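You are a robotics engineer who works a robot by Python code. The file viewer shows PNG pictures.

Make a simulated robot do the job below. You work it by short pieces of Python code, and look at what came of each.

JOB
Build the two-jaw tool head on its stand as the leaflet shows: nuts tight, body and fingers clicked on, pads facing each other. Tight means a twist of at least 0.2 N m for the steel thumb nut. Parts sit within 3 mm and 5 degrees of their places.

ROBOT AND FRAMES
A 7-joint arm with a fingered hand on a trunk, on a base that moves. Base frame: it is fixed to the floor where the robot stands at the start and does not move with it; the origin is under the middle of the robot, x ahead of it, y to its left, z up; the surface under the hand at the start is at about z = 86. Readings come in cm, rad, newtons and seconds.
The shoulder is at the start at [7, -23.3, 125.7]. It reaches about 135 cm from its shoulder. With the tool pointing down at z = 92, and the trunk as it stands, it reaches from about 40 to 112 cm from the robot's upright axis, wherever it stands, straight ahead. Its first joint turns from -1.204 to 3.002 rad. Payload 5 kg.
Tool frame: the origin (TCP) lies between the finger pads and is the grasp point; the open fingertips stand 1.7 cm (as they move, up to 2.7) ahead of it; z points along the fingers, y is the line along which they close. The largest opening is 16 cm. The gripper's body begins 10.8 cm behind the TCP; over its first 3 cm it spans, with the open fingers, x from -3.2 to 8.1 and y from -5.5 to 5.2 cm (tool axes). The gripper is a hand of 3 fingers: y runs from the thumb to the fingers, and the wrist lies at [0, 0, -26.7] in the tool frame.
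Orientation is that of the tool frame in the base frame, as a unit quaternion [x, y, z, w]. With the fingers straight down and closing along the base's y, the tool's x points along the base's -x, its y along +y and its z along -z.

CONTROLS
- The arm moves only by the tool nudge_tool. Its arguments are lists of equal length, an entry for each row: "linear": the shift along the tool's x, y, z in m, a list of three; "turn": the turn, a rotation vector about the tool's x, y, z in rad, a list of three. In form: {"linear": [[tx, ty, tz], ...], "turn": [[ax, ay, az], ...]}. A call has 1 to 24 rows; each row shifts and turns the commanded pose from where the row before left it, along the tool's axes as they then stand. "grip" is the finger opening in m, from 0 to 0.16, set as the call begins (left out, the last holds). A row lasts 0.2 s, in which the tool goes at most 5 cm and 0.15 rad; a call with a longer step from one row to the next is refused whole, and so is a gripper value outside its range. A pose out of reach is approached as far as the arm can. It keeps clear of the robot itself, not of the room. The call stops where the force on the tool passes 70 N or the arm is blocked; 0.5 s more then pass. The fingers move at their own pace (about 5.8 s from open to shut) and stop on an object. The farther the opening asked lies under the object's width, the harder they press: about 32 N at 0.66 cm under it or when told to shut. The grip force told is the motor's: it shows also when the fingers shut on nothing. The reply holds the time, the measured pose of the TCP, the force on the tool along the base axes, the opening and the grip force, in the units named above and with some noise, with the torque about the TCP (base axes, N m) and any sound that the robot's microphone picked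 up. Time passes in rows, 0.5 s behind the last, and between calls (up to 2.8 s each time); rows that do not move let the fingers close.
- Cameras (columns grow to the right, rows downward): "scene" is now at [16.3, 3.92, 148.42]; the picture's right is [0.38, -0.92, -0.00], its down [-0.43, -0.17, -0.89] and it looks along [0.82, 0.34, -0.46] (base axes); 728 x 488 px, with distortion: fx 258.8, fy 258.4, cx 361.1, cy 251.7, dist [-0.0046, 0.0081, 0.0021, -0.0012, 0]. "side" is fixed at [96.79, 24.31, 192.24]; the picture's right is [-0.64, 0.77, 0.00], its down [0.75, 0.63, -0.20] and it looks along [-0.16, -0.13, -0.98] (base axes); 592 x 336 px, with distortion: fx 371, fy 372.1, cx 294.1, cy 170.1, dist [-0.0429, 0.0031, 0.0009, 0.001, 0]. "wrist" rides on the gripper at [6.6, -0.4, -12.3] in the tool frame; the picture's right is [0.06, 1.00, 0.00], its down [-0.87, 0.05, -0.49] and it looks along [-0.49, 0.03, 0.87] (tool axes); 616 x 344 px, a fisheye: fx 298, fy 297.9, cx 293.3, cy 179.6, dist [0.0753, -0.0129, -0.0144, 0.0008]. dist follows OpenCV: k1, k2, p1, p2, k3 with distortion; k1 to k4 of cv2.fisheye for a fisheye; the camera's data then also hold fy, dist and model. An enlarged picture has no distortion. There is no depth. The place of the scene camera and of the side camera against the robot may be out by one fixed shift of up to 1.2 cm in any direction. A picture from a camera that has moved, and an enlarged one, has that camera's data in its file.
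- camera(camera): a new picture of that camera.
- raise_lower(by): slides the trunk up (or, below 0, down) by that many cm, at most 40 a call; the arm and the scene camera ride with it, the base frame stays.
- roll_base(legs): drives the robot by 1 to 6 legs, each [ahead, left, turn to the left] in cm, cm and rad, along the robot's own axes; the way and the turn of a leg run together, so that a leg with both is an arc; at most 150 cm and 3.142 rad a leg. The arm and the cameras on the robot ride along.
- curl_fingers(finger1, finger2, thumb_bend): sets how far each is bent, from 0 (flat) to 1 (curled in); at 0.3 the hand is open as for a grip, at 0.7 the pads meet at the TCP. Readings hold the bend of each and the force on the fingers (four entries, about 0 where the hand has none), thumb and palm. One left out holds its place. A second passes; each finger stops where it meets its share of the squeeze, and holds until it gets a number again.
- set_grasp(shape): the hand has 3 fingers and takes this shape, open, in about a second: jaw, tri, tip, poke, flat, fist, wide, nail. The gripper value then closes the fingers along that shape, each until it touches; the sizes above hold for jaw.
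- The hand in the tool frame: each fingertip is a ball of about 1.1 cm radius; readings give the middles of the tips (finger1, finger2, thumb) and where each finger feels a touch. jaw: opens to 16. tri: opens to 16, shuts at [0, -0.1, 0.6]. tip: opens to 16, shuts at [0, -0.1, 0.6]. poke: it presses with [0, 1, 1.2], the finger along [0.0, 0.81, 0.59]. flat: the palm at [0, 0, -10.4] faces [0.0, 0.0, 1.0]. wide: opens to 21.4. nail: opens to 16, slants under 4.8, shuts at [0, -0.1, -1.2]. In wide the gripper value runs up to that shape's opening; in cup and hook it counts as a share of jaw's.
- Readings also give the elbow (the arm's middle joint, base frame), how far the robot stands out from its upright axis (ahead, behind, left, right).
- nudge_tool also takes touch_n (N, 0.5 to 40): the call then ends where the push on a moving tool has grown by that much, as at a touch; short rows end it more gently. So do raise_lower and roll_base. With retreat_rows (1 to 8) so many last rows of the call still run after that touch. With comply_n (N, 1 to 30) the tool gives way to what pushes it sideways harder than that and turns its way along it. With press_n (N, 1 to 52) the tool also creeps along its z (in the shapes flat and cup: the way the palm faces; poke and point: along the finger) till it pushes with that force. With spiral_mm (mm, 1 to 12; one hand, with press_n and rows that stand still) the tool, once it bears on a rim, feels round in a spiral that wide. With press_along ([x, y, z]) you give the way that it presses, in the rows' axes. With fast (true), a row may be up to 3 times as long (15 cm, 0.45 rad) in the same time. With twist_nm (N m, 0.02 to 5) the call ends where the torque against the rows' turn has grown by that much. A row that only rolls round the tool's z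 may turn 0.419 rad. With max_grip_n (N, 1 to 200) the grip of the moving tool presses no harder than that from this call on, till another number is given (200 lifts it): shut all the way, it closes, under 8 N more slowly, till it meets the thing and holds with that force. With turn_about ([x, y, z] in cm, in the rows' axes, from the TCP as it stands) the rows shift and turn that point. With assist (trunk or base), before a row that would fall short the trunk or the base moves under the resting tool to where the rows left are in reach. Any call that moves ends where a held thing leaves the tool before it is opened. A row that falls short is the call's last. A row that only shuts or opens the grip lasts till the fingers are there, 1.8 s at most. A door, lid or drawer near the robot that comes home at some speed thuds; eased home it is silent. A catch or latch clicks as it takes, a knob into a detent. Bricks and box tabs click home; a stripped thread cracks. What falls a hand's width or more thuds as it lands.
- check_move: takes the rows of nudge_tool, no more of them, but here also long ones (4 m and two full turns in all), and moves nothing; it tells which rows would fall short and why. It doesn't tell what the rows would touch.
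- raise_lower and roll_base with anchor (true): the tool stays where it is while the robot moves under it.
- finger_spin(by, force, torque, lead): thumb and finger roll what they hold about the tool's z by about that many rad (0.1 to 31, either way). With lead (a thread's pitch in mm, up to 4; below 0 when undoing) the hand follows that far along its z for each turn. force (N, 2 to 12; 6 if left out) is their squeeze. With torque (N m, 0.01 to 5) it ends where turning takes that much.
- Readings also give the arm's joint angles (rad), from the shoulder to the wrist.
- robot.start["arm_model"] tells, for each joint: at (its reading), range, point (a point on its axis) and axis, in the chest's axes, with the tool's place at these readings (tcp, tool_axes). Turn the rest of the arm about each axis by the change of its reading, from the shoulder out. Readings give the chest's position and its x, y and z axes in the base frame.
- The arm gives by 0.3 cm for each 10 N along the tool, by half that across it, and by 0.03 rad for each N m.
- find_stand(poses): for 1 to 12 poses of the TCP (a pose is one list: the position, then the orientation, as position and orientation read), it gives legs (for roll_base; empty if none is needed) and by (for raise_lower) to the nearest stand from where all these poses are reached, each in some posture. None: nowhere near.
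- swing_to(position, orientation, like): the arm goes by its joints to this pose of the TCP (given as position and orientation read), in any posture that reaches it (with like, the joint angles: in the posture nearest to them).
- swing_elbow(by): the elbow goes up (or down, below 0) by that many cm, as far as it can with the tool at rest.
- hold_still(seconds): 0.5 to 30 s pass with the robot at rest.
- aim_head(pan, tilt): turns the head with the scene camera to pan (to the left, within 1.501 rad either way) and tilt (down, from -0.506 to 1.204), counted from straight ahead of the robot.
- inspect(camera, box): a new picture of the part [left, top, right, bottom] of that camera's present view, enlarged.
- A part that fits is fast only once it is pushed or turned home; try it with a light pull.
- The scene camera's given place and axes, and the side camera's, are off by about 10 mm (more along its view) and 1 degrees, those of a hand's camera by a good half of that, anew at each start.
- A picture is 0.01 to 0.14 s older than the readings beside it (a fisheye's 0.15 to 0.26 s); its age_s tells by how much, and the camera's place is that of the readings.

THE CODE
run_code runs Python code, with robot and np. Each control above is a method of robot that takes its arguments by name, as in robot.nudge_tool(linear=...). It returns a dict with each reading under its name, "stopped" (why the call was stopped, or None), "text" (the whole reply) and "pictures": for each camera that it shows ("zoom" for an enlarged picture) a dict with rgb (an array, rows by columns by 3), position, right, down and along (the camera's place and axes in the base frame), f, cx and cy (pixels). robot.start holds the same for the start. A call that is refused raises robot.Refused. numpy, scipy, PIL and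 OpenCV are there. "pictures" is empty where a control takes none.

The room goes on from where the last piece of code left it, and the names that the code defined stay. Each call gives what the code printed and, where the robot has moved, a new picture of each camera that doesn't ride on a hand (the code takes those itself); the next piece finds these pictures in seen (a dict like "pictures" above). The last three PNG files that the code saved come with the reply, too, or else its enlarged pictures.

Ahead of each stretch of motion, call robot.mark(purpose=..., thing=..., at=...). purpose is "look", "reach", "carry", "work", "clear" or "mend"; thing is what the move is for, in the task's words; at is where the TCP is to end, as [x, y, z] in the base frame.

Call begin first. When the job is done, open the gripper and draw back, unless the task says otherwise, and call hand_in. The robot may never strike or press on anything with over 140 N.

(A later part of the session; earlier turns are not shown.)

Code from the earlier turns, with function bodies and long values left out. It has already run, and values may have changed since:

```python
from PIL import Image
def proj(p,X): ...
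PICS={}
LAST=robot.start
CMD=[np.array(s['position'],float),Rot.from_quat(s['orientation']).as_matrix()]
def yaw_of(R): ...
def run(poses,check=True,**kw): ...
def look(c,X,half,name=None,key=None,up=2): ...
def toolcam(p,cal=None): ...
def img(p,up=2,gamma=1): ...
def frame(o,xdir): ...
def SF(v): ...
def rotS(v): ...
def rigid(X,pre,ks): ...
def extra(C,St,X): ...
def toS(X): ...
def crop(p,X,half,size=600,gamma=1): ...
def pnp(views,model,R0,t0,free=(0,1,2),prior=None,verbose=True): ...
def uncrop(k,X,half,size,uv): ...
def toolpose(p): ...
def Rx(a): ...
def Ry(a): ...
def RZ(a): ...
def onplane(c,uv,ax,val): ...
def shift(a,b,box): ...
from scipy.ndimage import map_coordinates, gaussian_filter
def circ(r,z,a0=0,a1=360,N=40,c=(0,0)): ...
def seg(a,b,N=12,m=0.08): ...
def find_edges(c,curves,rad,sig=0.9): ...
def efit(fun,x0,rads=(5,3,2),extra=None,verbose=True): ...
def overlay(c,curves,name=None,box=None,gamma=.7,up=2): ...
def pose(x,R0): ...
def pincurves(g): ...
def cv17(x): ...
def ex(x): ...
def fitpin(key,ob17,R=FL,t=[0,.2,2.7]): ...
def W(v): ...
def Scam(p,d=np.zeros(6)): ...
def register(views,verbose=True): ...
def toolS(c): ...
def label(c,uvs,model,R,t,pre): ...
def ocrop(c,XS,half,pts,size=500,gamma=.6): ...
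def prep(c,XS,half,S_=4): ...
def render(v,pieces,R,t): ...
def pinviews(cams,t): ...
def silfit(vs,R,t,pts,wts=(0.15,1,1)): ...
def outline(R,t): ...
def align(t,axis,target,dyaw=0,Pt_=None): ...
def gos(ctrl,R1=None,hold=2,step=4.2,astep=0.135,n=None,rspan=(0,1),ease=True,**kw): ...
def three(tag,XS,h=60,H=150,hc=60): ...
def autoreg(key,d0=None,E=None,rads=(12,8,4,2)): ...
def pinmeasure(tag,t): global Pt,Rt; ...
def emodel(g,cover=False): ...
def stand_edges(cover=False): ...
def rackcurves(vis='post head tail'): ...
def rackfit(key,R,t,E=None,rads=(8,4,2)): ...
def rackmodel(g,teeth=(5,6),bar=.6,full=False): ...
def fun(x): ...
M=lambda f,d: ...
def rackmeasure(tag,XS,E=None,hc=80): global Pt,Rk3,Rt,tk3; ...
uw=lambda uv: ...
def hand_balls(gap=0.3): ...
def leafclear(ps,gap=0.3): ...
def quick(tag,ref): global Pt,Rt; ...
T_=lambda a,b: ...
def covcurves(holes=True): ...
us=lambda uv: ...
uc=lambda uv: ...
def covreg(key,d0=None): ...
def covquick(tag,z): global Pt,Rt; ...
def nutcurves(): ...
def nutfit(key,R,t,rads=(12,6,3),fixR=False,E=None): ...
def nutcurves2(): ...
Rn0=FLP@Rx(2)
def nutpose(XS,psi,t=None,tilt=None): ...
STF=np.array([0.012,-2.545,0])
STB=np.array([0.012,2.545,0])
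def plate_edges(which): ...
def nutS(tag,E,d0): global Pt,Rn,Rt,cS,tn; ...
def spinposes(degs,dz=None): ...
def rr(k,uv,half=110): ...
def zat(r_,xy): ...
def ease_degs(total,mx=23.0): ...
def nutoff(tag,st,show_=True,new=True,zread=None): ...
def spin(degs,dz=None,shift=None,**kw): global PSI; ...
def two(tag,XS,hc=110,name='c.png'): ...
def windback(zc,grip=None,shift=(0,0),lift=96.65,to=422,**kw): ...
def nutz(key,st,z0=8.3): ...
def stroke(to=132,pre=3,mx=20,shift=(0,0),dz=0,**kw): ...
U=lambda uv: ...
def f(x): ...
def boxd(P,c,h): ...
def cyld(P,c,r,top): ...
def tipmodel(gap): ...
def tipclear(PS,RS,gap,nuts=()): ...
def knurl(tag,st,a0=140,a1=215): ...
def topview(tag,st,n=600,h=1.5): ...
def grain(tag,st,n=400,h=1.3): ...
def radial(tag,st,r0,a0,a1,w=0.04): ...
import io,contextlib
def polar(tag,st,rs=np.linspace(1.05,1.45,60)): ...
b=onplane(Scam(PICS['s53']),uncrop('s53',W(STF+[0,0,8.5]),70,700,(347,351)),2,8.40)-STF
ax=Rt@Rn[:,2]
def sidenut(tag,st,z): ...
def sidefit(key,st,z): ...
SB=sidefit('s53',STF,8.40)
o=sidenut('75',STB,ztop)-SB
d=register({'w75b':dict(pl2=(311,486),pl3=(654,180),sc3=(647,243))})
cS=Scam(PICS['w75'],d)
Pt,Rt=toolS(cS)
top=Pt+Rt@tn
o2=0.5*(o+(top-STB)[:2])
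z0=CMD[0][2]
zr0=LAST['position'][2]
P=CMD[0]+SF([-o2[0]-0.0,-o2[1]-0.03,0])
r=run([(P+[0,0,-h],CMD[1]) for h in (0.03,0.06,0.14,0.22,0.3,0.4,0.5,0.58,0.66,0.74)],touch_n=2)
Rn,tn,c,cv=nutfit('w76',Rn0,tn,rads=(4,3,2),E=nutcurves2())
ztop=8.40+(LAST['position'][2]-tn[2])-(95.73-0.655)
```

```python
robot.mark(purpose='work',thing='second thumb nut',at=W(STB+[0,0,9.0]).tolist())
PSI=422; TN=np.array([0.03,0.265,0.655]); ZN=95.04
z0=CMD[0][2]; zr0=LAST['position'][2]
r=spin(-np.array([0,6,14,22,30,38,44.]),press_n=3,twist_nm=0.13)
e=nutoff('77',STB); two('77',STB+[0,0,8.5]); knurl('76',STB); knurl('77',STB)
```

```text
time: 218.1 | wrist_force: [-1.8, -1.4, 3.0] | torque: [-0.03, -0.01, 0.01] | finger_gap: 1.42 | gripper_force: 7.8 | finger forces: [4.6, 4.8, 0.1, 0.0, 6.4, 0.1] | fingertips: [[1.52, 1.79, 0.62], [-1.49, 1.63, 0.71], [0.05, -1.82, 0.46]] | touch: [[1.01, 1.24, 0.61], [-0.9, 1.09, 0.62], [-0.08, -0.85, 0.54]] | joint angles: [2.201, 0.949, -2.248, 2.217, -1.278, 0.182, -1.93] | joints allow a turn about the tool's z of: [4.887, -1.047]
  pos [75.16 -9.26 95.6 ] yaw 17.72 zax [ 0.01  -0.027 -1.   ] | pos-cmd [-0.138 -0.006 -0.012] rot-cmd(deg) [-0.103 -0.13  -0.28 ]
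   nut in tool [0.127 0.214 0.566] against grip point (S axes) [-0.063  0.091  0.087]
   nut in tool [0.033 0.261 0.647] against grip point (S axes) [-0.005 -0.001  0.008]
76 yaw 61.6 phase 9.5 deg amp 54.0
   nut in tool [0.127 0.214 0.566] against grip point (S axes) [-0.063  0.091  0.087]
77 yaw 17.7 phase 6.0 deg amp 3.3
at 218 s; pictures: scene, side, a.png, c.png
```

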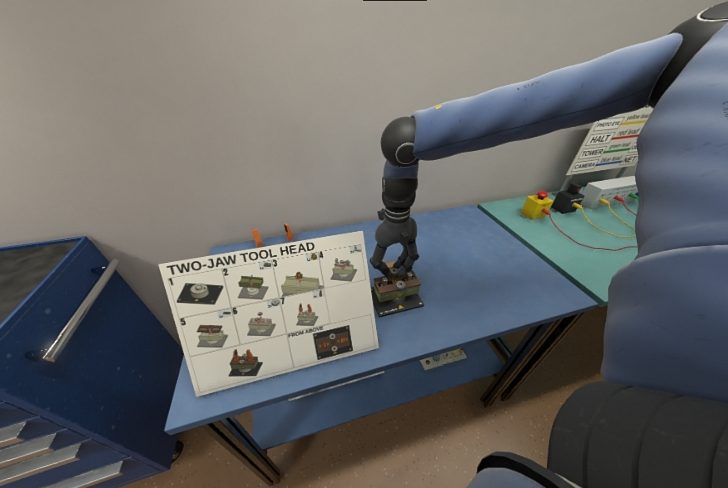

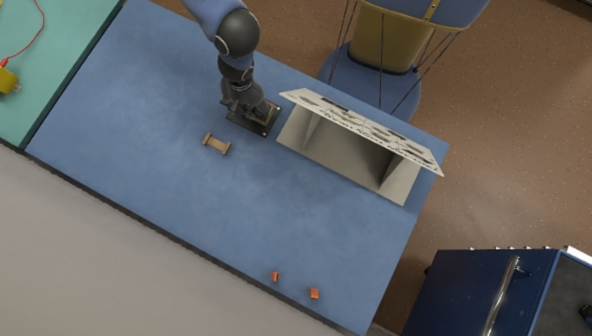

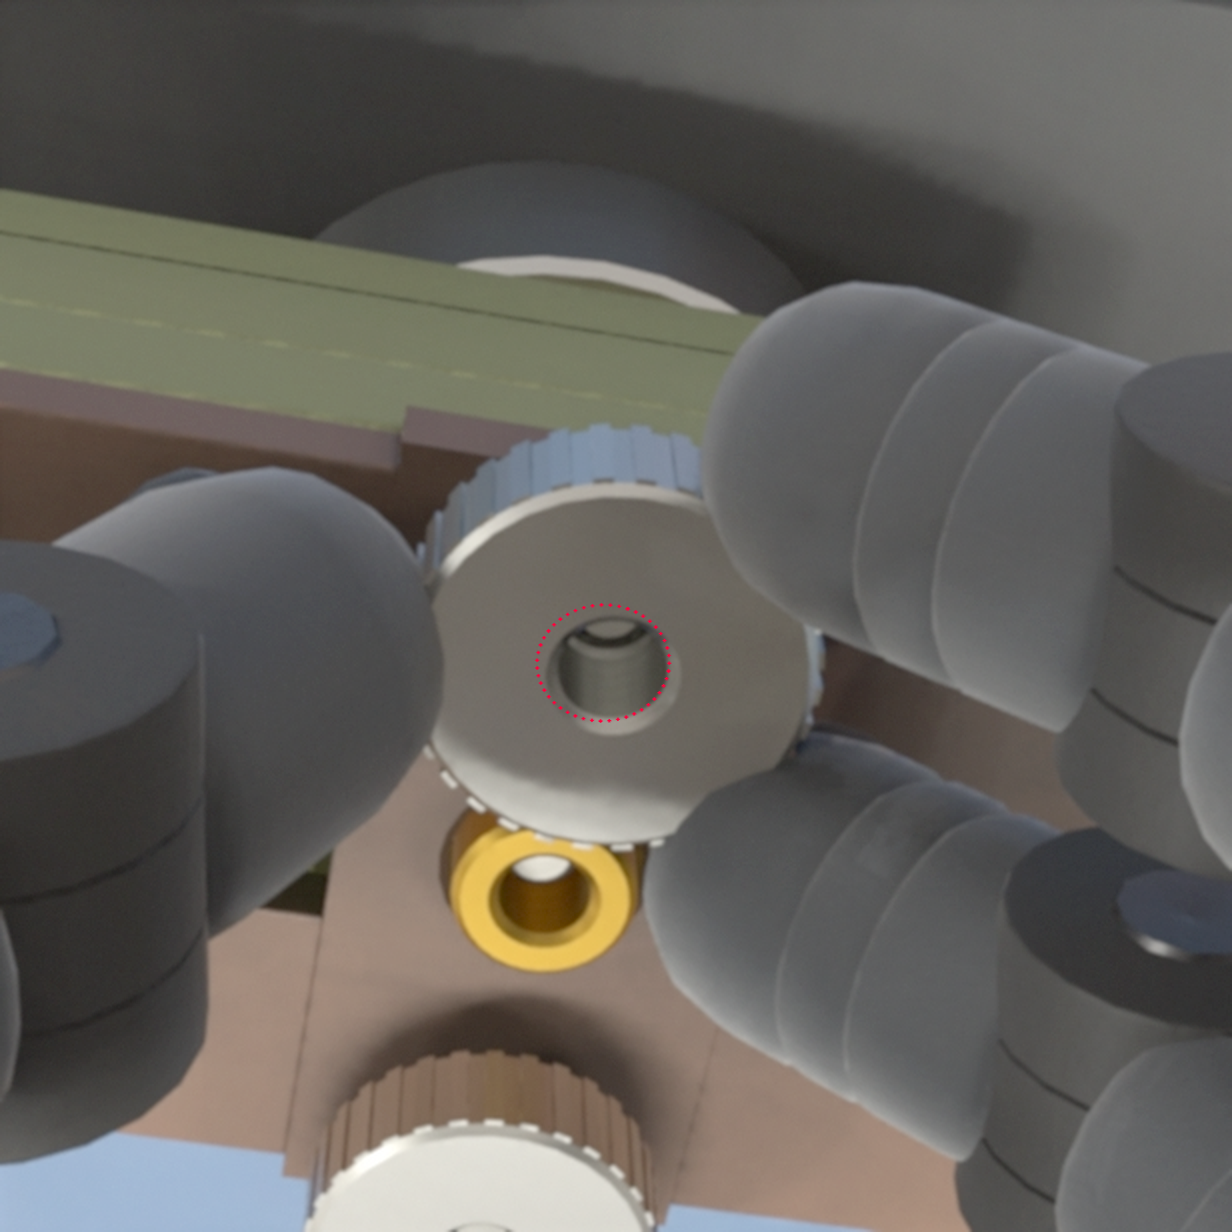

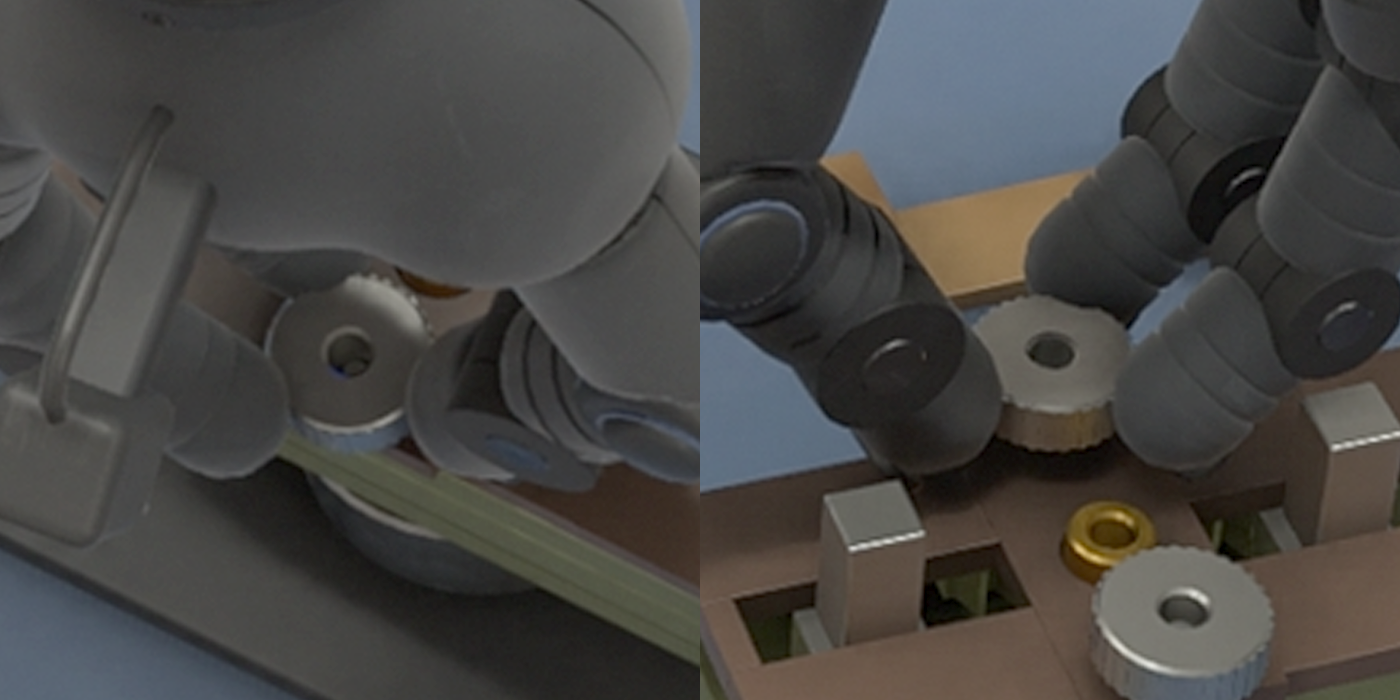

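```python
CMD[0][2]=95.5; TN=np.array([0.0,0.265,0.655])
r=spin([0,0,0],[0.08,0.15,0.42],grip=0.019)
r=stroke(pre=2,shift=np.array([-0.03,-0.02]),grip=0.0125,max_grip_n=10,twist_nm=0.13)
ZN=94.97; e=nutoff('78',STB); two('78',STB+[0,0,8.5]); nutz('c77',STB); nutz('c78',STB); nutz('c77',STF)
```

```text
time: 219.5 | wrist_force: [0.2, -0.4, 0.2] | torque: [0.02, -0.02, -0.01] | finger_gap: 1.74 | gripper_force: 0.1 | finger forces: [0.6, 0.1, 0.0, 0.0, 0.0, 0.0] | fingertips: [[1.57, 2.15, 0.54], [-1.44, 1.88, 0.78], [0.03, -2.09, 0.5]] | touch: [[0.89, 1.38, 0.83], -, -] | joint angles: [2.206, 0.951, -2.243, 2.22, -1.283, 0.185, -1.929] | joints allow a turn about the tool's z of: [4.887, -1.047]
  pos [75.11 -9.24 96.05] yaw 17.72 zax [ 0.01  -0.027 -1.   ] | pos-cmd [-0.188  0.014  0.13 ] rot-cmd(deg) [-0.103 -0.13  -0.28 ]
time: 223.4 | wrist_force: [1.8, -1.0, 1.0] | torque: [-0.02, 0.0, 0.0] | finger_gap: 1.54 | gripper_force: 4.8 | finger forces: [1.6, 2.8, 0.0, 0.0, 3.3, 0.0] | fingertips: [[1.55, 1.69, 0.55], [-1.46, 1.71, 0.63], [0.02, -1.63, 0.4]] | touch: [[0.85, 1.19, 1.08], [-0.8, 1.11, 0.95], [0.05, -0.89, 0.88]] | joint angles: [2.11, 1.033, -2.096, 2.229, -1.358, 0.155, 2.342] | joints allow a turn about the tool's z of: [0.698, -5.236]
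  pos [75.09 -9.88 96.02] yaw 131.48 zax [ 0.021  0.012 -1.   ] | pos-cmd [-0.055 -0.149  0.1  ] rot-cmd(deg) [-0.278 -0.079 -0.522]
   nut in tool [0.025 0.291 1.057] against grip point (S axes) [-0.037  0.019 -0.401]
   scene: nut top z 8.47 dx 0.02 score 74
   scene: nut top z 8.32 dx 0.06 score 61
   scene: nut top z 7.96 dx 0.02 score 84
at 223 s; pictures: scene, side, a.png, c.png
```

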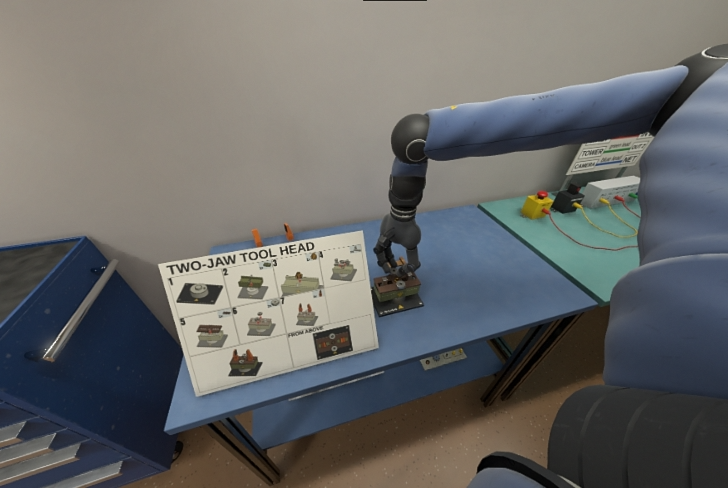

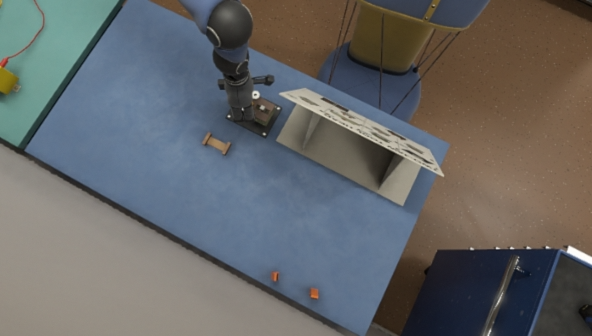

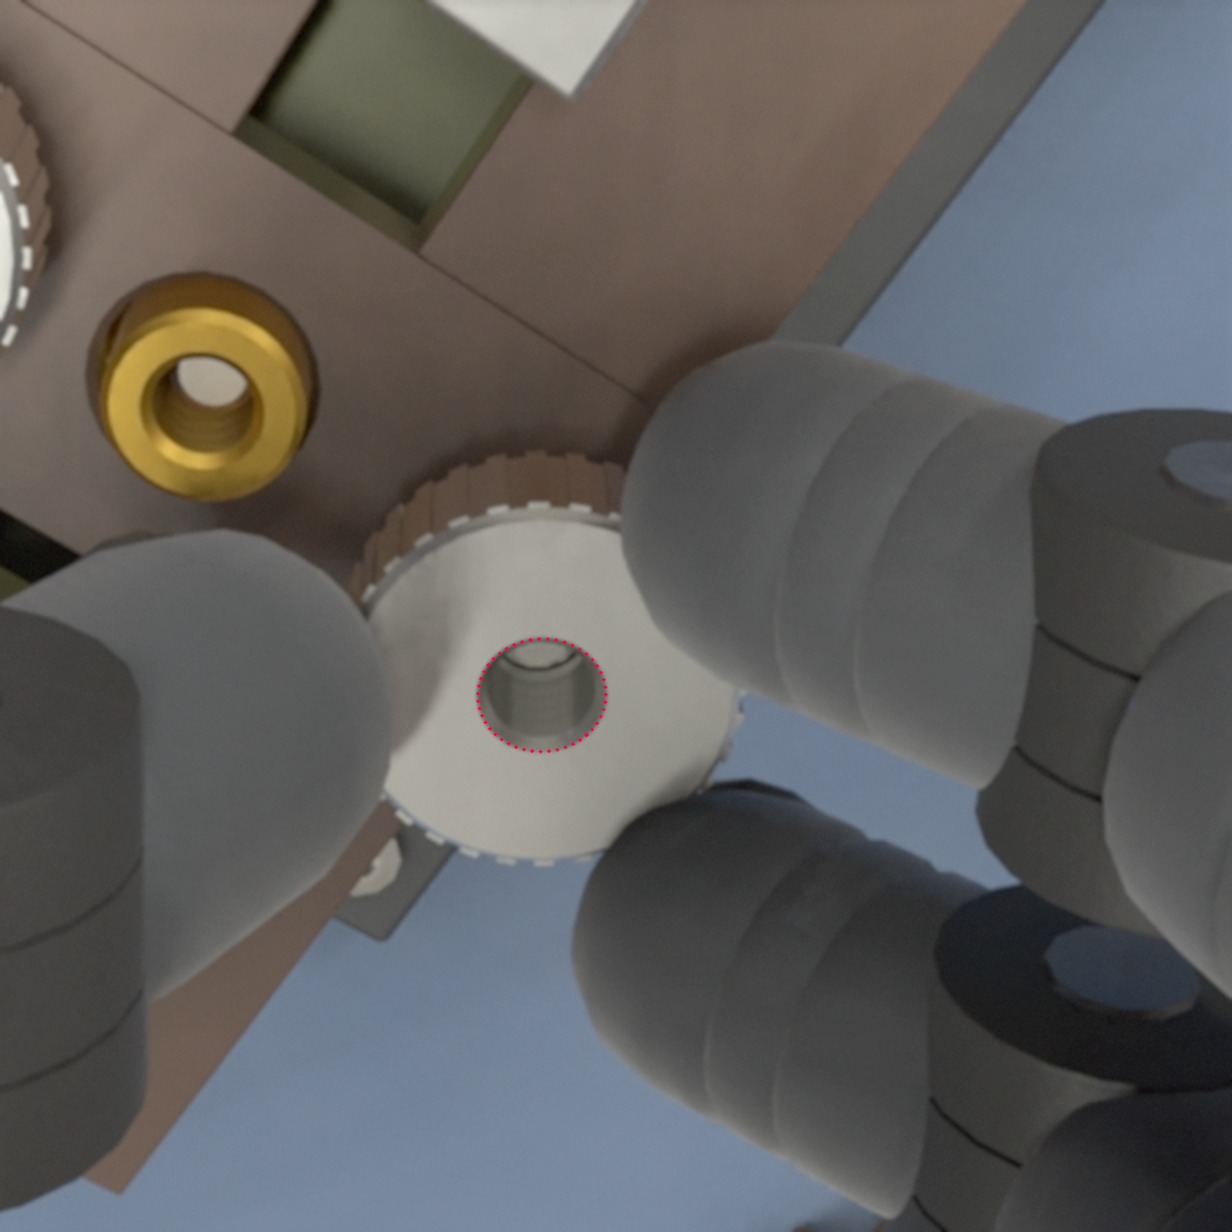

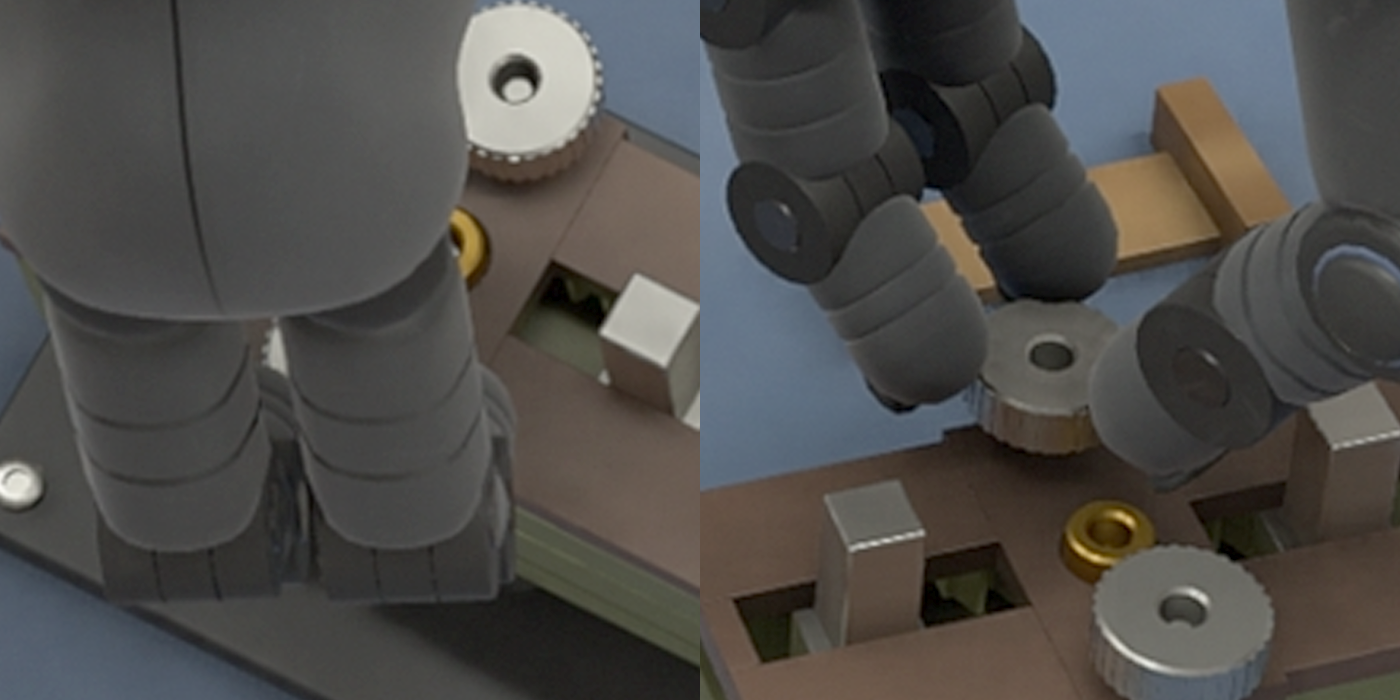

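```python
for zc,g in ((95.85,0.011),(95.8,0.010),(95.76,0.009)):
    r=windback(zc+0.07,grip=0.020,lift=96.5)
    if r['stopped']: break
    e=nutoff('79',STB,show_=False)
    if np.linalg.norm(e[:2])>0.25: break
    r=stroke(shift=e[:2]*0.3,dz=-0.07,grip=g,twist_nm=0.12)
    ZN-=0.08; e=nutoff('80',STB); two('80',STB+[0,0,8.5]); nutz('c80',STB)
    if r['stopped']: break
```

```text
time: 227.2 | wrist_force: [0.0, 0.0, 1.7] | torque: [0.02, -0.01, 0.02] | finger_gap: 1.96 | gripper_force: 0.1 | finger forces: [0.0, 0.1, 0.0, 0.0, 0.0, 0.0] | fingertips: [[1.53, 2.06, 0.62], [-1.5, 2.05, 0.64], [-0.02, -2.22, 0.54]] | joint angles: [2.222, 0.96, -2.262, 2.232, -1.264, 0.171, -2.693] | joints allow a turn about the tool's z of: [5.585, -0.175]
  pos [74.93 -9.42 95.84] yaw 61.85 zax [ 0.021 -0.015 -1.   ] | pos-cmd [-0.176 -0.01  -0.08 ] rot-cmd(deg) [-0.177  0.124 -0.154]
   nut in tool [0.1   0.328 0.878] against grip point (S axes) [-0.031  0.116 -0.222]
time: 232.1 | wrist_force: [-1.3, -2.9, 4.3] | torque: [-0.07, 0.02, 0.0] | finger_gap: 1.48 | gripper_force: 5.0 | finger forces: [1.1, 1.0, 0.0, 0.0, 5.9, 0.1] | fingertips: [[1.53, 1.7, 0.59], [-1.58, 1.68, 0.5], [0.04, -1.72, 0.4]] | touch: [[1.0, 1.1, 1.04], [-0.9, 1.15, 1.0], [-0.03, -0.93, 1.0]] | joint angles: [2.108, 1.031, -2.096, 2.227, -1.356, 0.155, 2.332] | joints allow a turn about the tool's z of: [0.698, -5.236]
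  pos [74.99 -9.84 95.99] yaw 131.94 zax [ 0.02   0.011 -1.   ] | pos-cmd [-0.187 -0.125  0.14 ] rot-cmd(deg) [-0.387 -0.037 -0.057]
   nut in tool [-0.015  0.262  1.106] against grip point (S axes) [ 0.013  0.014 -0.451]
   scene: nut top z 8.27 dx 0.06 score 68
time: 235.9 | wrist_force: [-0.7, -1.2, -0.7] | torque: [0.04, -0.01, 0.02] | finger_gap: 2.06 | gripper_force: 0.1 | finger forces: [0.0, 0.1, 0.0, 0.0, 0.0, 0.0] | fingertips: [[1.52, 2.01, 0.56], [-1.49, 1.97, 0.58], [0.01, -2.16, 0.51]] | joint angles: [2.255, 0.942, -2.311, 2.232, -1.232, 0.18, -2.695] | joints allow a turn about the tool's z of: [5.585, -0.175]
  pos [75.07 -9.53 95.83] yaw 62.00 zax [ 0.018 -0.015 -1.   ] | pos-cmd [-0.068 -0.136 -0.04 ] rot-cmd(deg) [-0.14   0.282  0.003]
   nut in tool [0.069 0.293 0.947] against grip point (S axes) [-0.029  0.07  -0.292]
time: 240.7 | wrist_force: [-0.2, -1.4, 2.3] | torque: [0.02, -0.03, 0.05] | finger_gap: 1.6 | gripper_force: 4.8 | finger forces: [2.1, 2.3, 0.0, 0.0, 3.8, 0.1] | fingertips: [[1.5, 1.65, 0.59], [-1.48, 1.74, 0.56], [-0.02, -1.79, 0.42]] | touch: [[0.97, 1.11, 0.9], [-0.98, 1.01, 1.04], [0.12, -0.98, 0.9]] | joint angles: [2.129, 1.023, -2.128, 2.231, -1.337, 0.154, 2.344] | joints allow a turn about the tool's z of: [0.698, -5.236]
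  pos [75.1  -9.91 95.8 ] yaw 131.58 zax [ 0.024  0.009 -1.   ] | pos-cmd [-0.096 -0.208  0.   ] rot-cmd(deg) [-0.477 -0.243 -0.42 ]
   nut in tool [-0.02   0.201  0.995] against grip point (S axes) [ 0.048 -0.038 -0.341]
   scene: nut top z 8.20 dx 0.06 score 65
time: 244.6 | wrist_force: [1.3, -0.9, -0.8] | torque: [0.01, 0.02, -0.01] | finger_gap: 2.13 | gripper_force: 0.0 | finger forces: [0.0, 0.0, 0.0, 0.1, 0.0, 0.1] | fingertips: [[1.44, 2.01, 0.56], [-1.51, 2.05, 0.58], [0.0, -2.18, 0.51]] | joint angles: [2.25, 0.946, -2.306, 2.232, -1.234, 0.176, -2.691] | joints allow a turn about the tool's z of: [5.585, -0.175]
  pos [75.07 -9.51 95.77] yaw 61.69 zax [ 0.019 -0.016 -1.   ] | pos-cmd [-0.086 -0.129 -0.06 ] rot-cmd(deg) [-0.234  0.222 -0.312]
   nut in tool [0.052 0.232 0.966] against grip point (S axes) [-0.055  0.014 -0.312]
time: 249.5 | wrist_force: [-0.9, -2.4, 2.9] | torque: [0.01, 0.03, 0.04] | finger_gap: 1.33 | gripper_force: 4.9 | finger forces: [1.7, 2.3, 0.0, 0.0, 5.0, 0.1] | fingertips: [[1.54, 1.53, 0.7], [-1.45, 1.65, 0.58], [-0.05, -1.71, 0.33]] | touch: [[0.97, 0.95, 1.06], [-1.0, 1.15, 1.13], [-0.11, -1.03, 0.93]] | joint angles: [2.135, 1.023, -2.135, 2.229, -1.332, 0.159, 2.342] | joints allow a turn about the tool's z of: [0.698, -5.236]
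  pos [75.08 -9.84 96.01] yaw 131.58 zax [ 0.02   0.011 -1.   ] | pos-cmd [-0.117 -0.155  0.25 ] rot-cmd(deg) [-0.384 -0.034 -0.418]
   nut in tool [-0.149  0.235  1.286] against grip point (S axes) [ 0.14   0.061 -0.631]
   scene: nut top z 8.08 dx 0.08 score 65
at 250 s; pictures: scene, side, a.png, c.png
```

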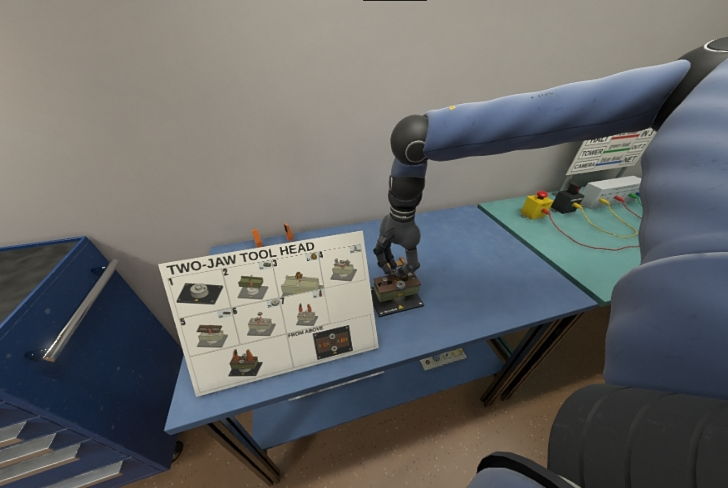

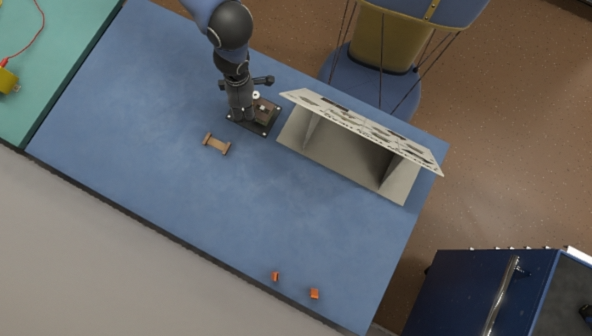

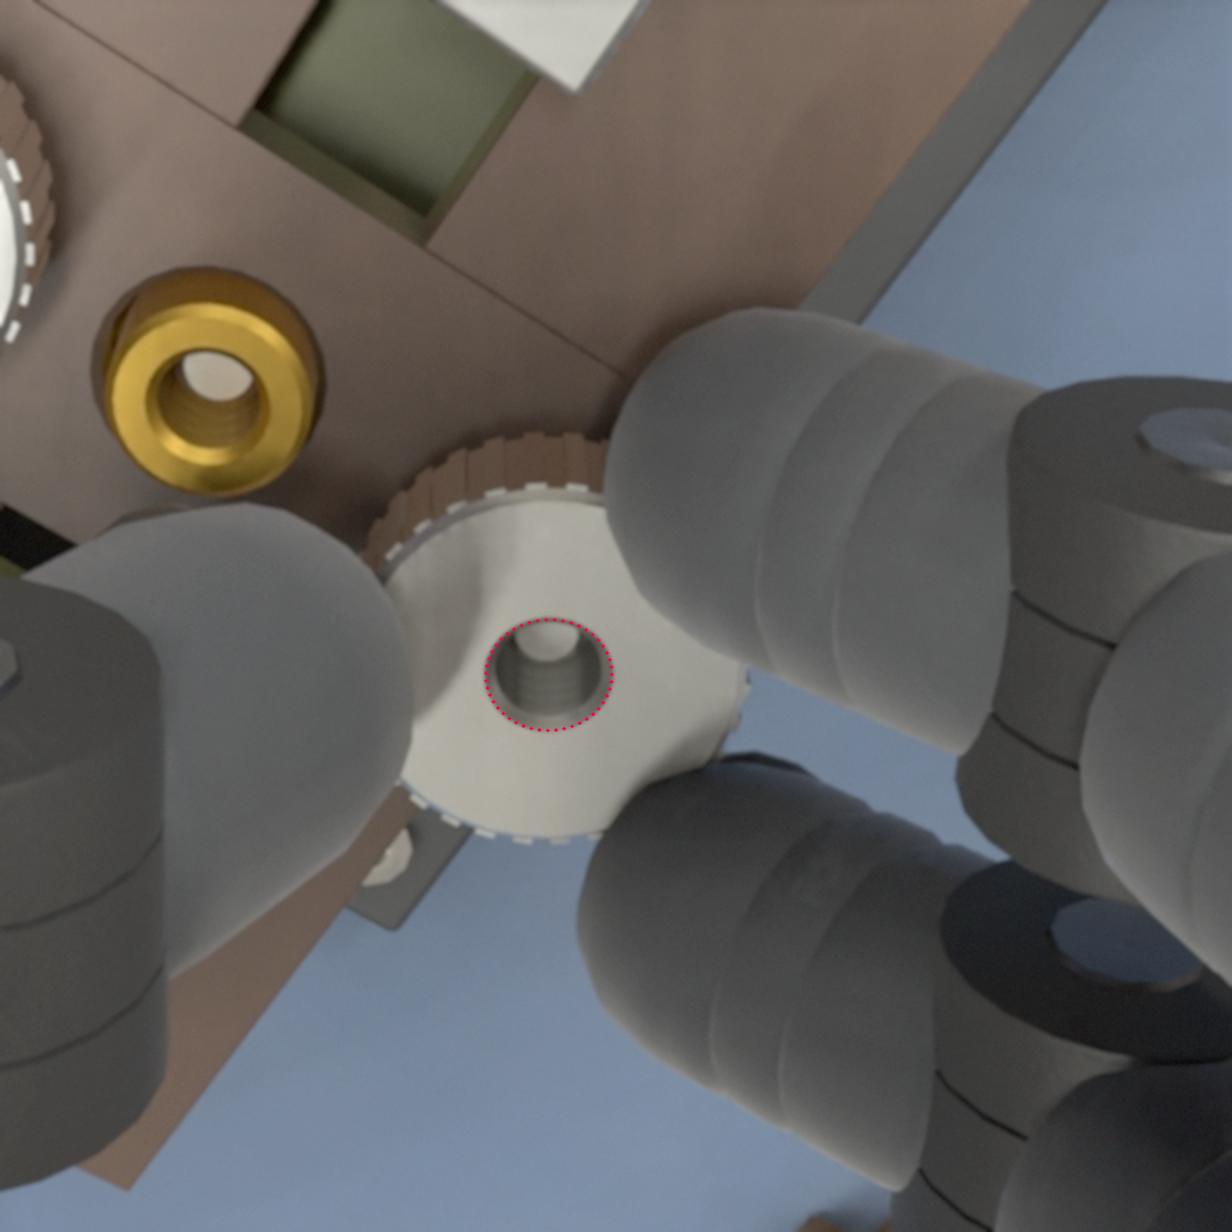

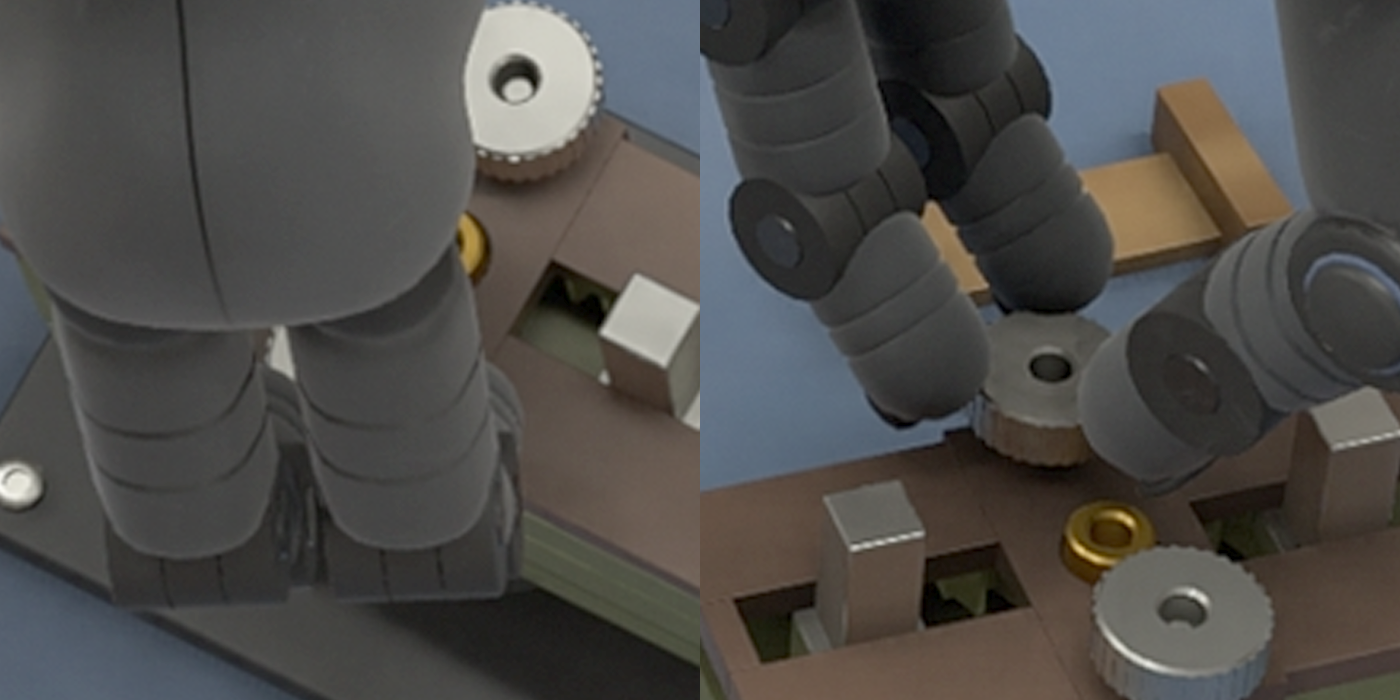

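```python
r=windback(95.84,grip=0.019,lift=96.45)
e=nutoff('81',STB,show_=False)
if not r['stopped'] and np.linalg.norm(e[:2])<0.25:
    r=stroke(shift=e[:2]*0.3+SF([0.03,0.0,0])[:2],dz=-0.08,grip=0.008,max_grip_n=14,twist_nm=0.08)
    ZN-=0.08; e=nutoff('82',STB); two('82',STB+[0,0,8.5]); nutz('c82',STB)
```

```text
time: 253.4 | wrist_force: [0.7, -0.7, -0.5] | torque: [0.0, 0.02, 0.0] | finger_gap: 1.85 | gripper_force: 0.0 | finger forces: [0.0, 0.1, 0.0, 0.1, 0.0, 0.1] | fingertips: [[1.5, 1.95, 0.57], [-1.49, 1.93, 0.59], [-0.02, -2.11, 0.48]] | joint angles: [2.25, 0.948, -2.306, 2.234, -1.234, 0.176, -2.693] | joints allow a turn about the tool's z of: [5.585, -0.175]
  pos [75.09 -9.44 95.86] yaw 61.75 zax [ 0.022 -0.013 -1.   ] | pos-cmd [-0.067 -0.076  0.02 ] rot-cmd(deg) [-0.019  0.084 -0.25 ]
   nut in tool [-0.015  0.321  1.138] against grip point (S axes) [ 0.056  0.041 -0.482]
time: 258.2 | wrist_force: [-0.6, -0.1, 5.5] | torque: [0.03, 0.01, 0.05] | finger_gap: 1.16 | gripper_force: 4.8 | finger forces: [3.3, 1.7, 0.0, 0.0, 4.4, 0.0] | fingertips: [[1.43, 1.55, 0.57], [-1.42, 1.45, 0.61], [0.04, -1.64, 0.39]] | touch: [[1.08, 1.07, 1.24], [-0.92, 1.12, 1.18], [0.08, -0.89, 1.15]] | joint angles: [2.124, 1.026, -2.122, 2.225, -1.34, 0.161, 2.335] | joints allow a turn about the tool's z of: [0.698, -5.236]
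  pos [75.15 -9.85 95.99] yaw 131.59 zax [ 0.017  0.012 -1.   ] | pos-cmd [-0.068 -0.121  0.23 ] rot-cmd(deg) [-0.291  0.175 -0.415]
   nut in tool [-0.013  0.251  1.345] against grip point (S axes) [ 0.014  0.006 -0.69 ]
   scene: nut top z 7.98 dx 0.06 score 54
at 258 s; pictures: scene, side, a.png, c.png
```

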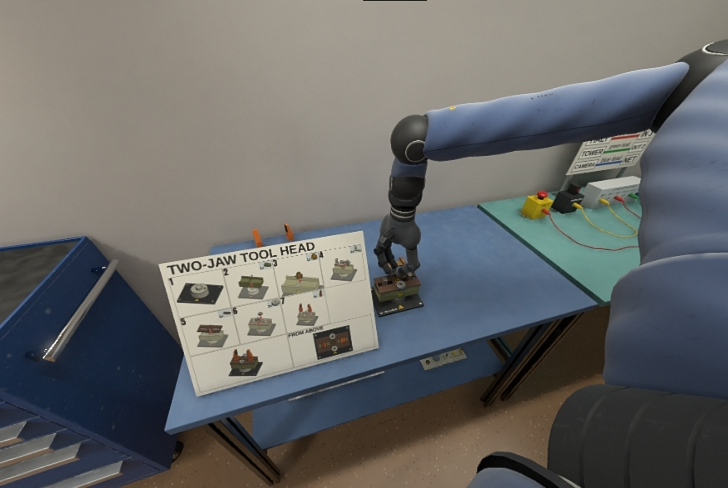

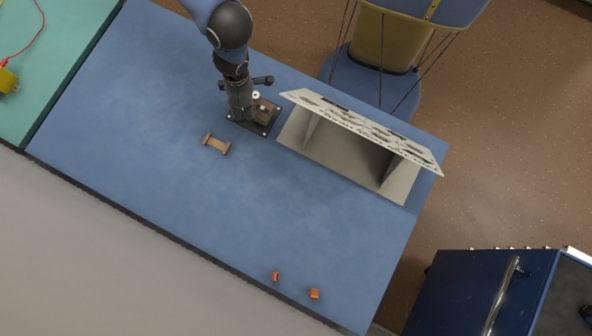

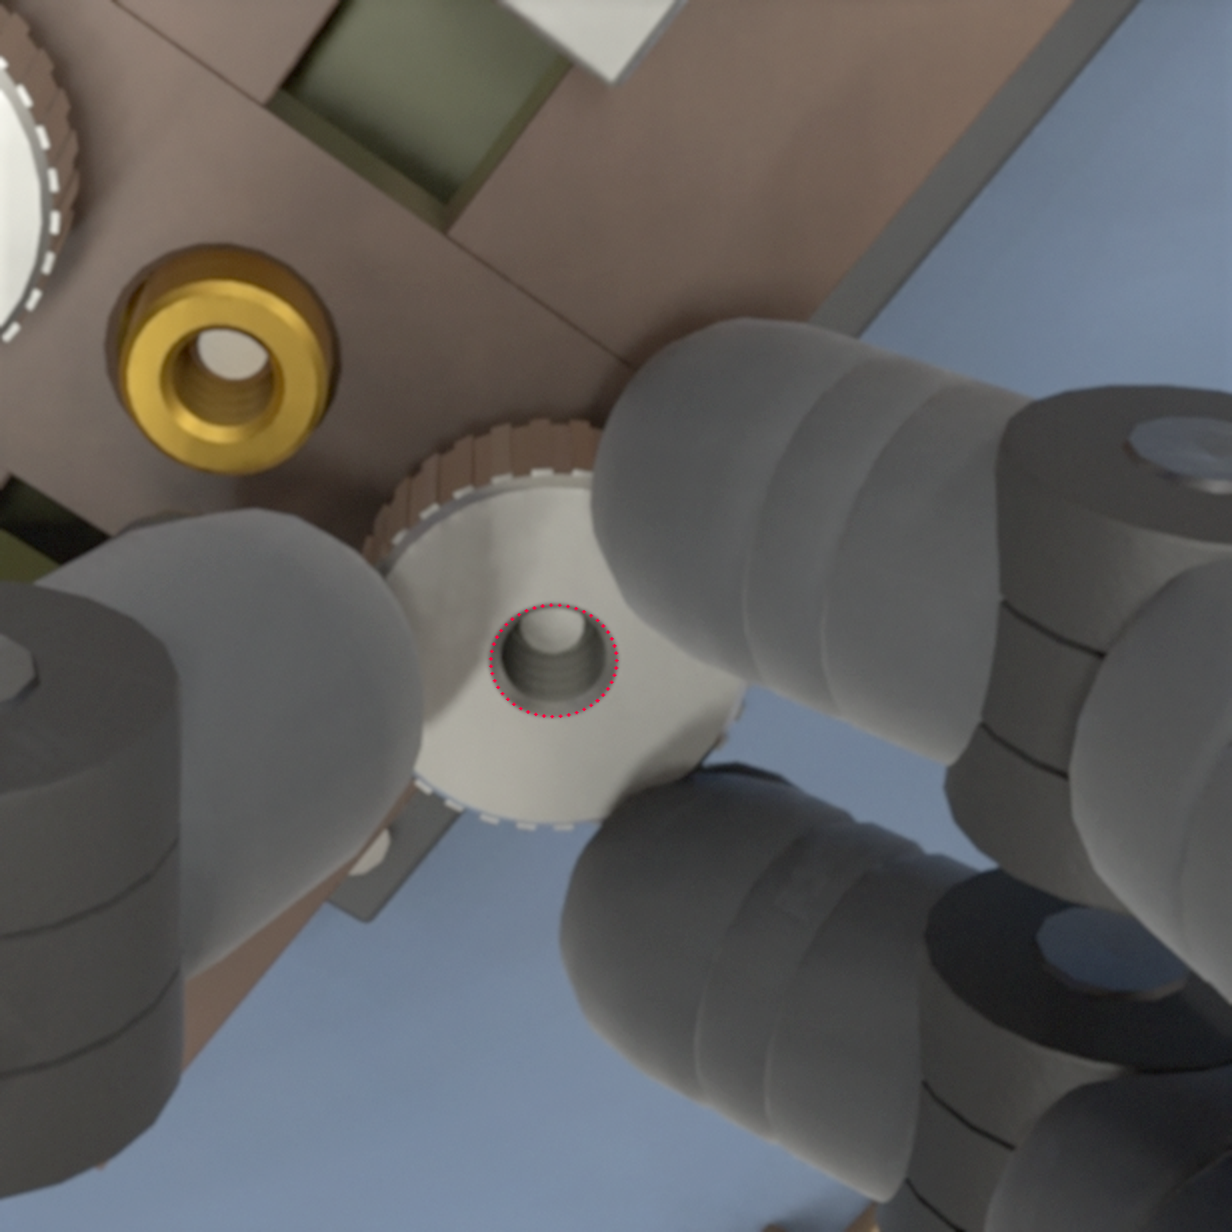

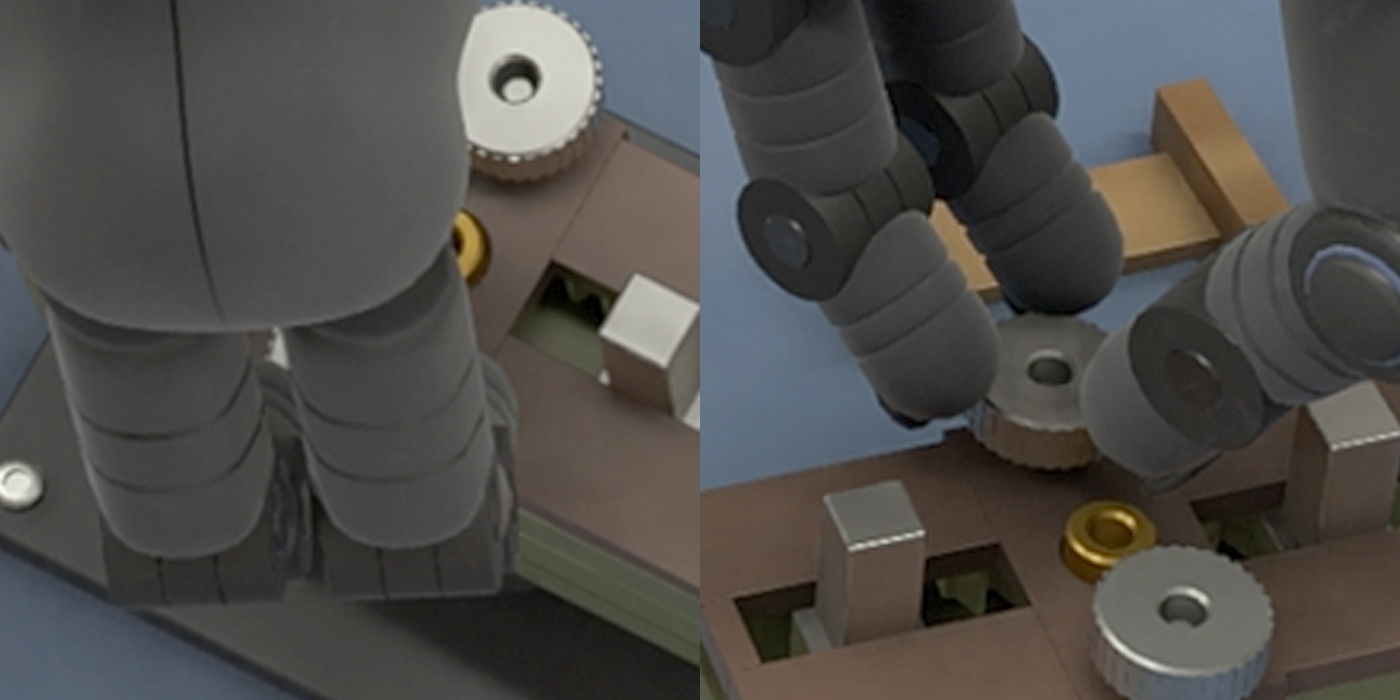

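```python
def studdepth(tag,st,zn):
    global ZN
    old=ZN; ZN=zn
    with contextlib.redirect_stdout(io.StringIO()): e=nutoff(tag,st,False,False)
    ZN=old; p=PICS['w'+tag]; Pw,Rw=toolpose(p); c=toolcam(p); t=TN+Rw.T@e; y=yaw_of(Rw)
    cv=lambda x:[t+circ(0.225,-x[0],y+120,y+240,24)@Rw]
    return efit(lambda x:[(c,cv(x))],[0.5],rads=(6,3,2),verbose=False)[0]
print([ (t_,round(studdepth(t_,s_,z_),3)) for t_,s_,z_ in (('62',STF,94.69),('63',STF,94.69),('64',STF,94.61),('65',STF,94.61),('66',STF,94.61),('69',STF,94.61),('80',STB,94.73),('81',STB,94.73),('82',STB,94.65))])
def sq(k,n=600): 
    a=img(PICS[k],2,0.7); h,w=a.shape[:2]; m=min(h,w); return np.array(Image.fromarray(a[(h-m)//2:(h+m)//2,(w-m)//2:(w+m)//2]).resize((n,n),Image.LANCZOS))
Image.fromarray(np.vstack([np.hstack([sq(k) for k in ('w1f1','w1f2','w2f1')]),np.hstack([sq(k) for k in ('s0f1','s0f2','c7f')])])).save('a.png')
F1=np.array([105.5,25.5,89]);F2=np.array([102.3,36.5,89])
look('scene',F1,60,None,'cf1');look('scene',F2,60,None,'cf2');look('side',F1,49,None,'sf1');look('side',F2,49,None,'sf2')
Image.fromarray(np.vstack([np.hstack([crop(PICS['cf1'],F1,75,700,.7),crop(PICS['cf2'],F2,75,700,.7)]),np.hstack([crop(PICS['sf1'],F1,50,700,.7),crop(PICS['sf2'],F2,50,700,.7)])])).save('b.png')
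print([k for k in PICS if not k[1:].rstrip('b').isdigit()])
```

```text
[('62', np.float64(0.585)), ('63', np.float64(0.582)), ('64', np.float64(0.518)), ('65', np.float64(0.537)), ('66', np.float64(0.531)), ('69', np.float64(0.513)), ('80', np.float64(0.626)), ('81', np.float64(0.626)), ('82', np.float64(0.551))]
['zs1', 'zs2', 'zs3', 'zc1', 'w0stand', 'w0body', 'w0parts', 's0stand', 's0cover', 's0rackA', 's0rackB', 's0nut1', 's0nut2', 's0pinion', 's0f1', 's0f2', 's0body', 'c0stand', 'c0cover', 'c0rackB', 'c0f', 'w0cover', 'w0rackA', 'w0rackB', 'w0nut1', 'w0pinion', 'leaf0', 'leaf1', 'leaf2', 'leaf3', 'leaf4', 'leaf5', 'leaf6', 'leaf7', 'w1stand', 'w1cover', 'w1rackA', 'w1rackB', 'w1nut1', 'w1nut2', 'w1pinion', 'w1f1', 'w1f2', 'w1body', 'w2body', 'w2f1', 'w2f2', 'w2fing', 'w2thumb', 'w3body', 'w3bodyc', 'w3f2', 'w4body', 'w4bodyc', 'w5body', 'w5bodyc', 'w5end', 'w5cover', 'w6end', 'w7body', 'w7bodyc', 'w7pinion', 'c7pinion', 'w7rackB', 'c7f', 'w8pinion', 'w9pinion', 'w10pinion', 'w11pinion', 'w12pinion', 'w13pinion', 'w14pinion', 'w15pinion', 'w16pinion', 'w17pinion', 'w18pinion', 'w18body', 's30rackB', 'w39s', 'w44nut2', 'w45full', 'w45n2', 'cn1', 'sn1', 'sn2', 'c53z', 'w56a', 'cf1', 'cf2', 'sf1', 'sf2']
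at 258 s; pictures: a.png, b.png
```

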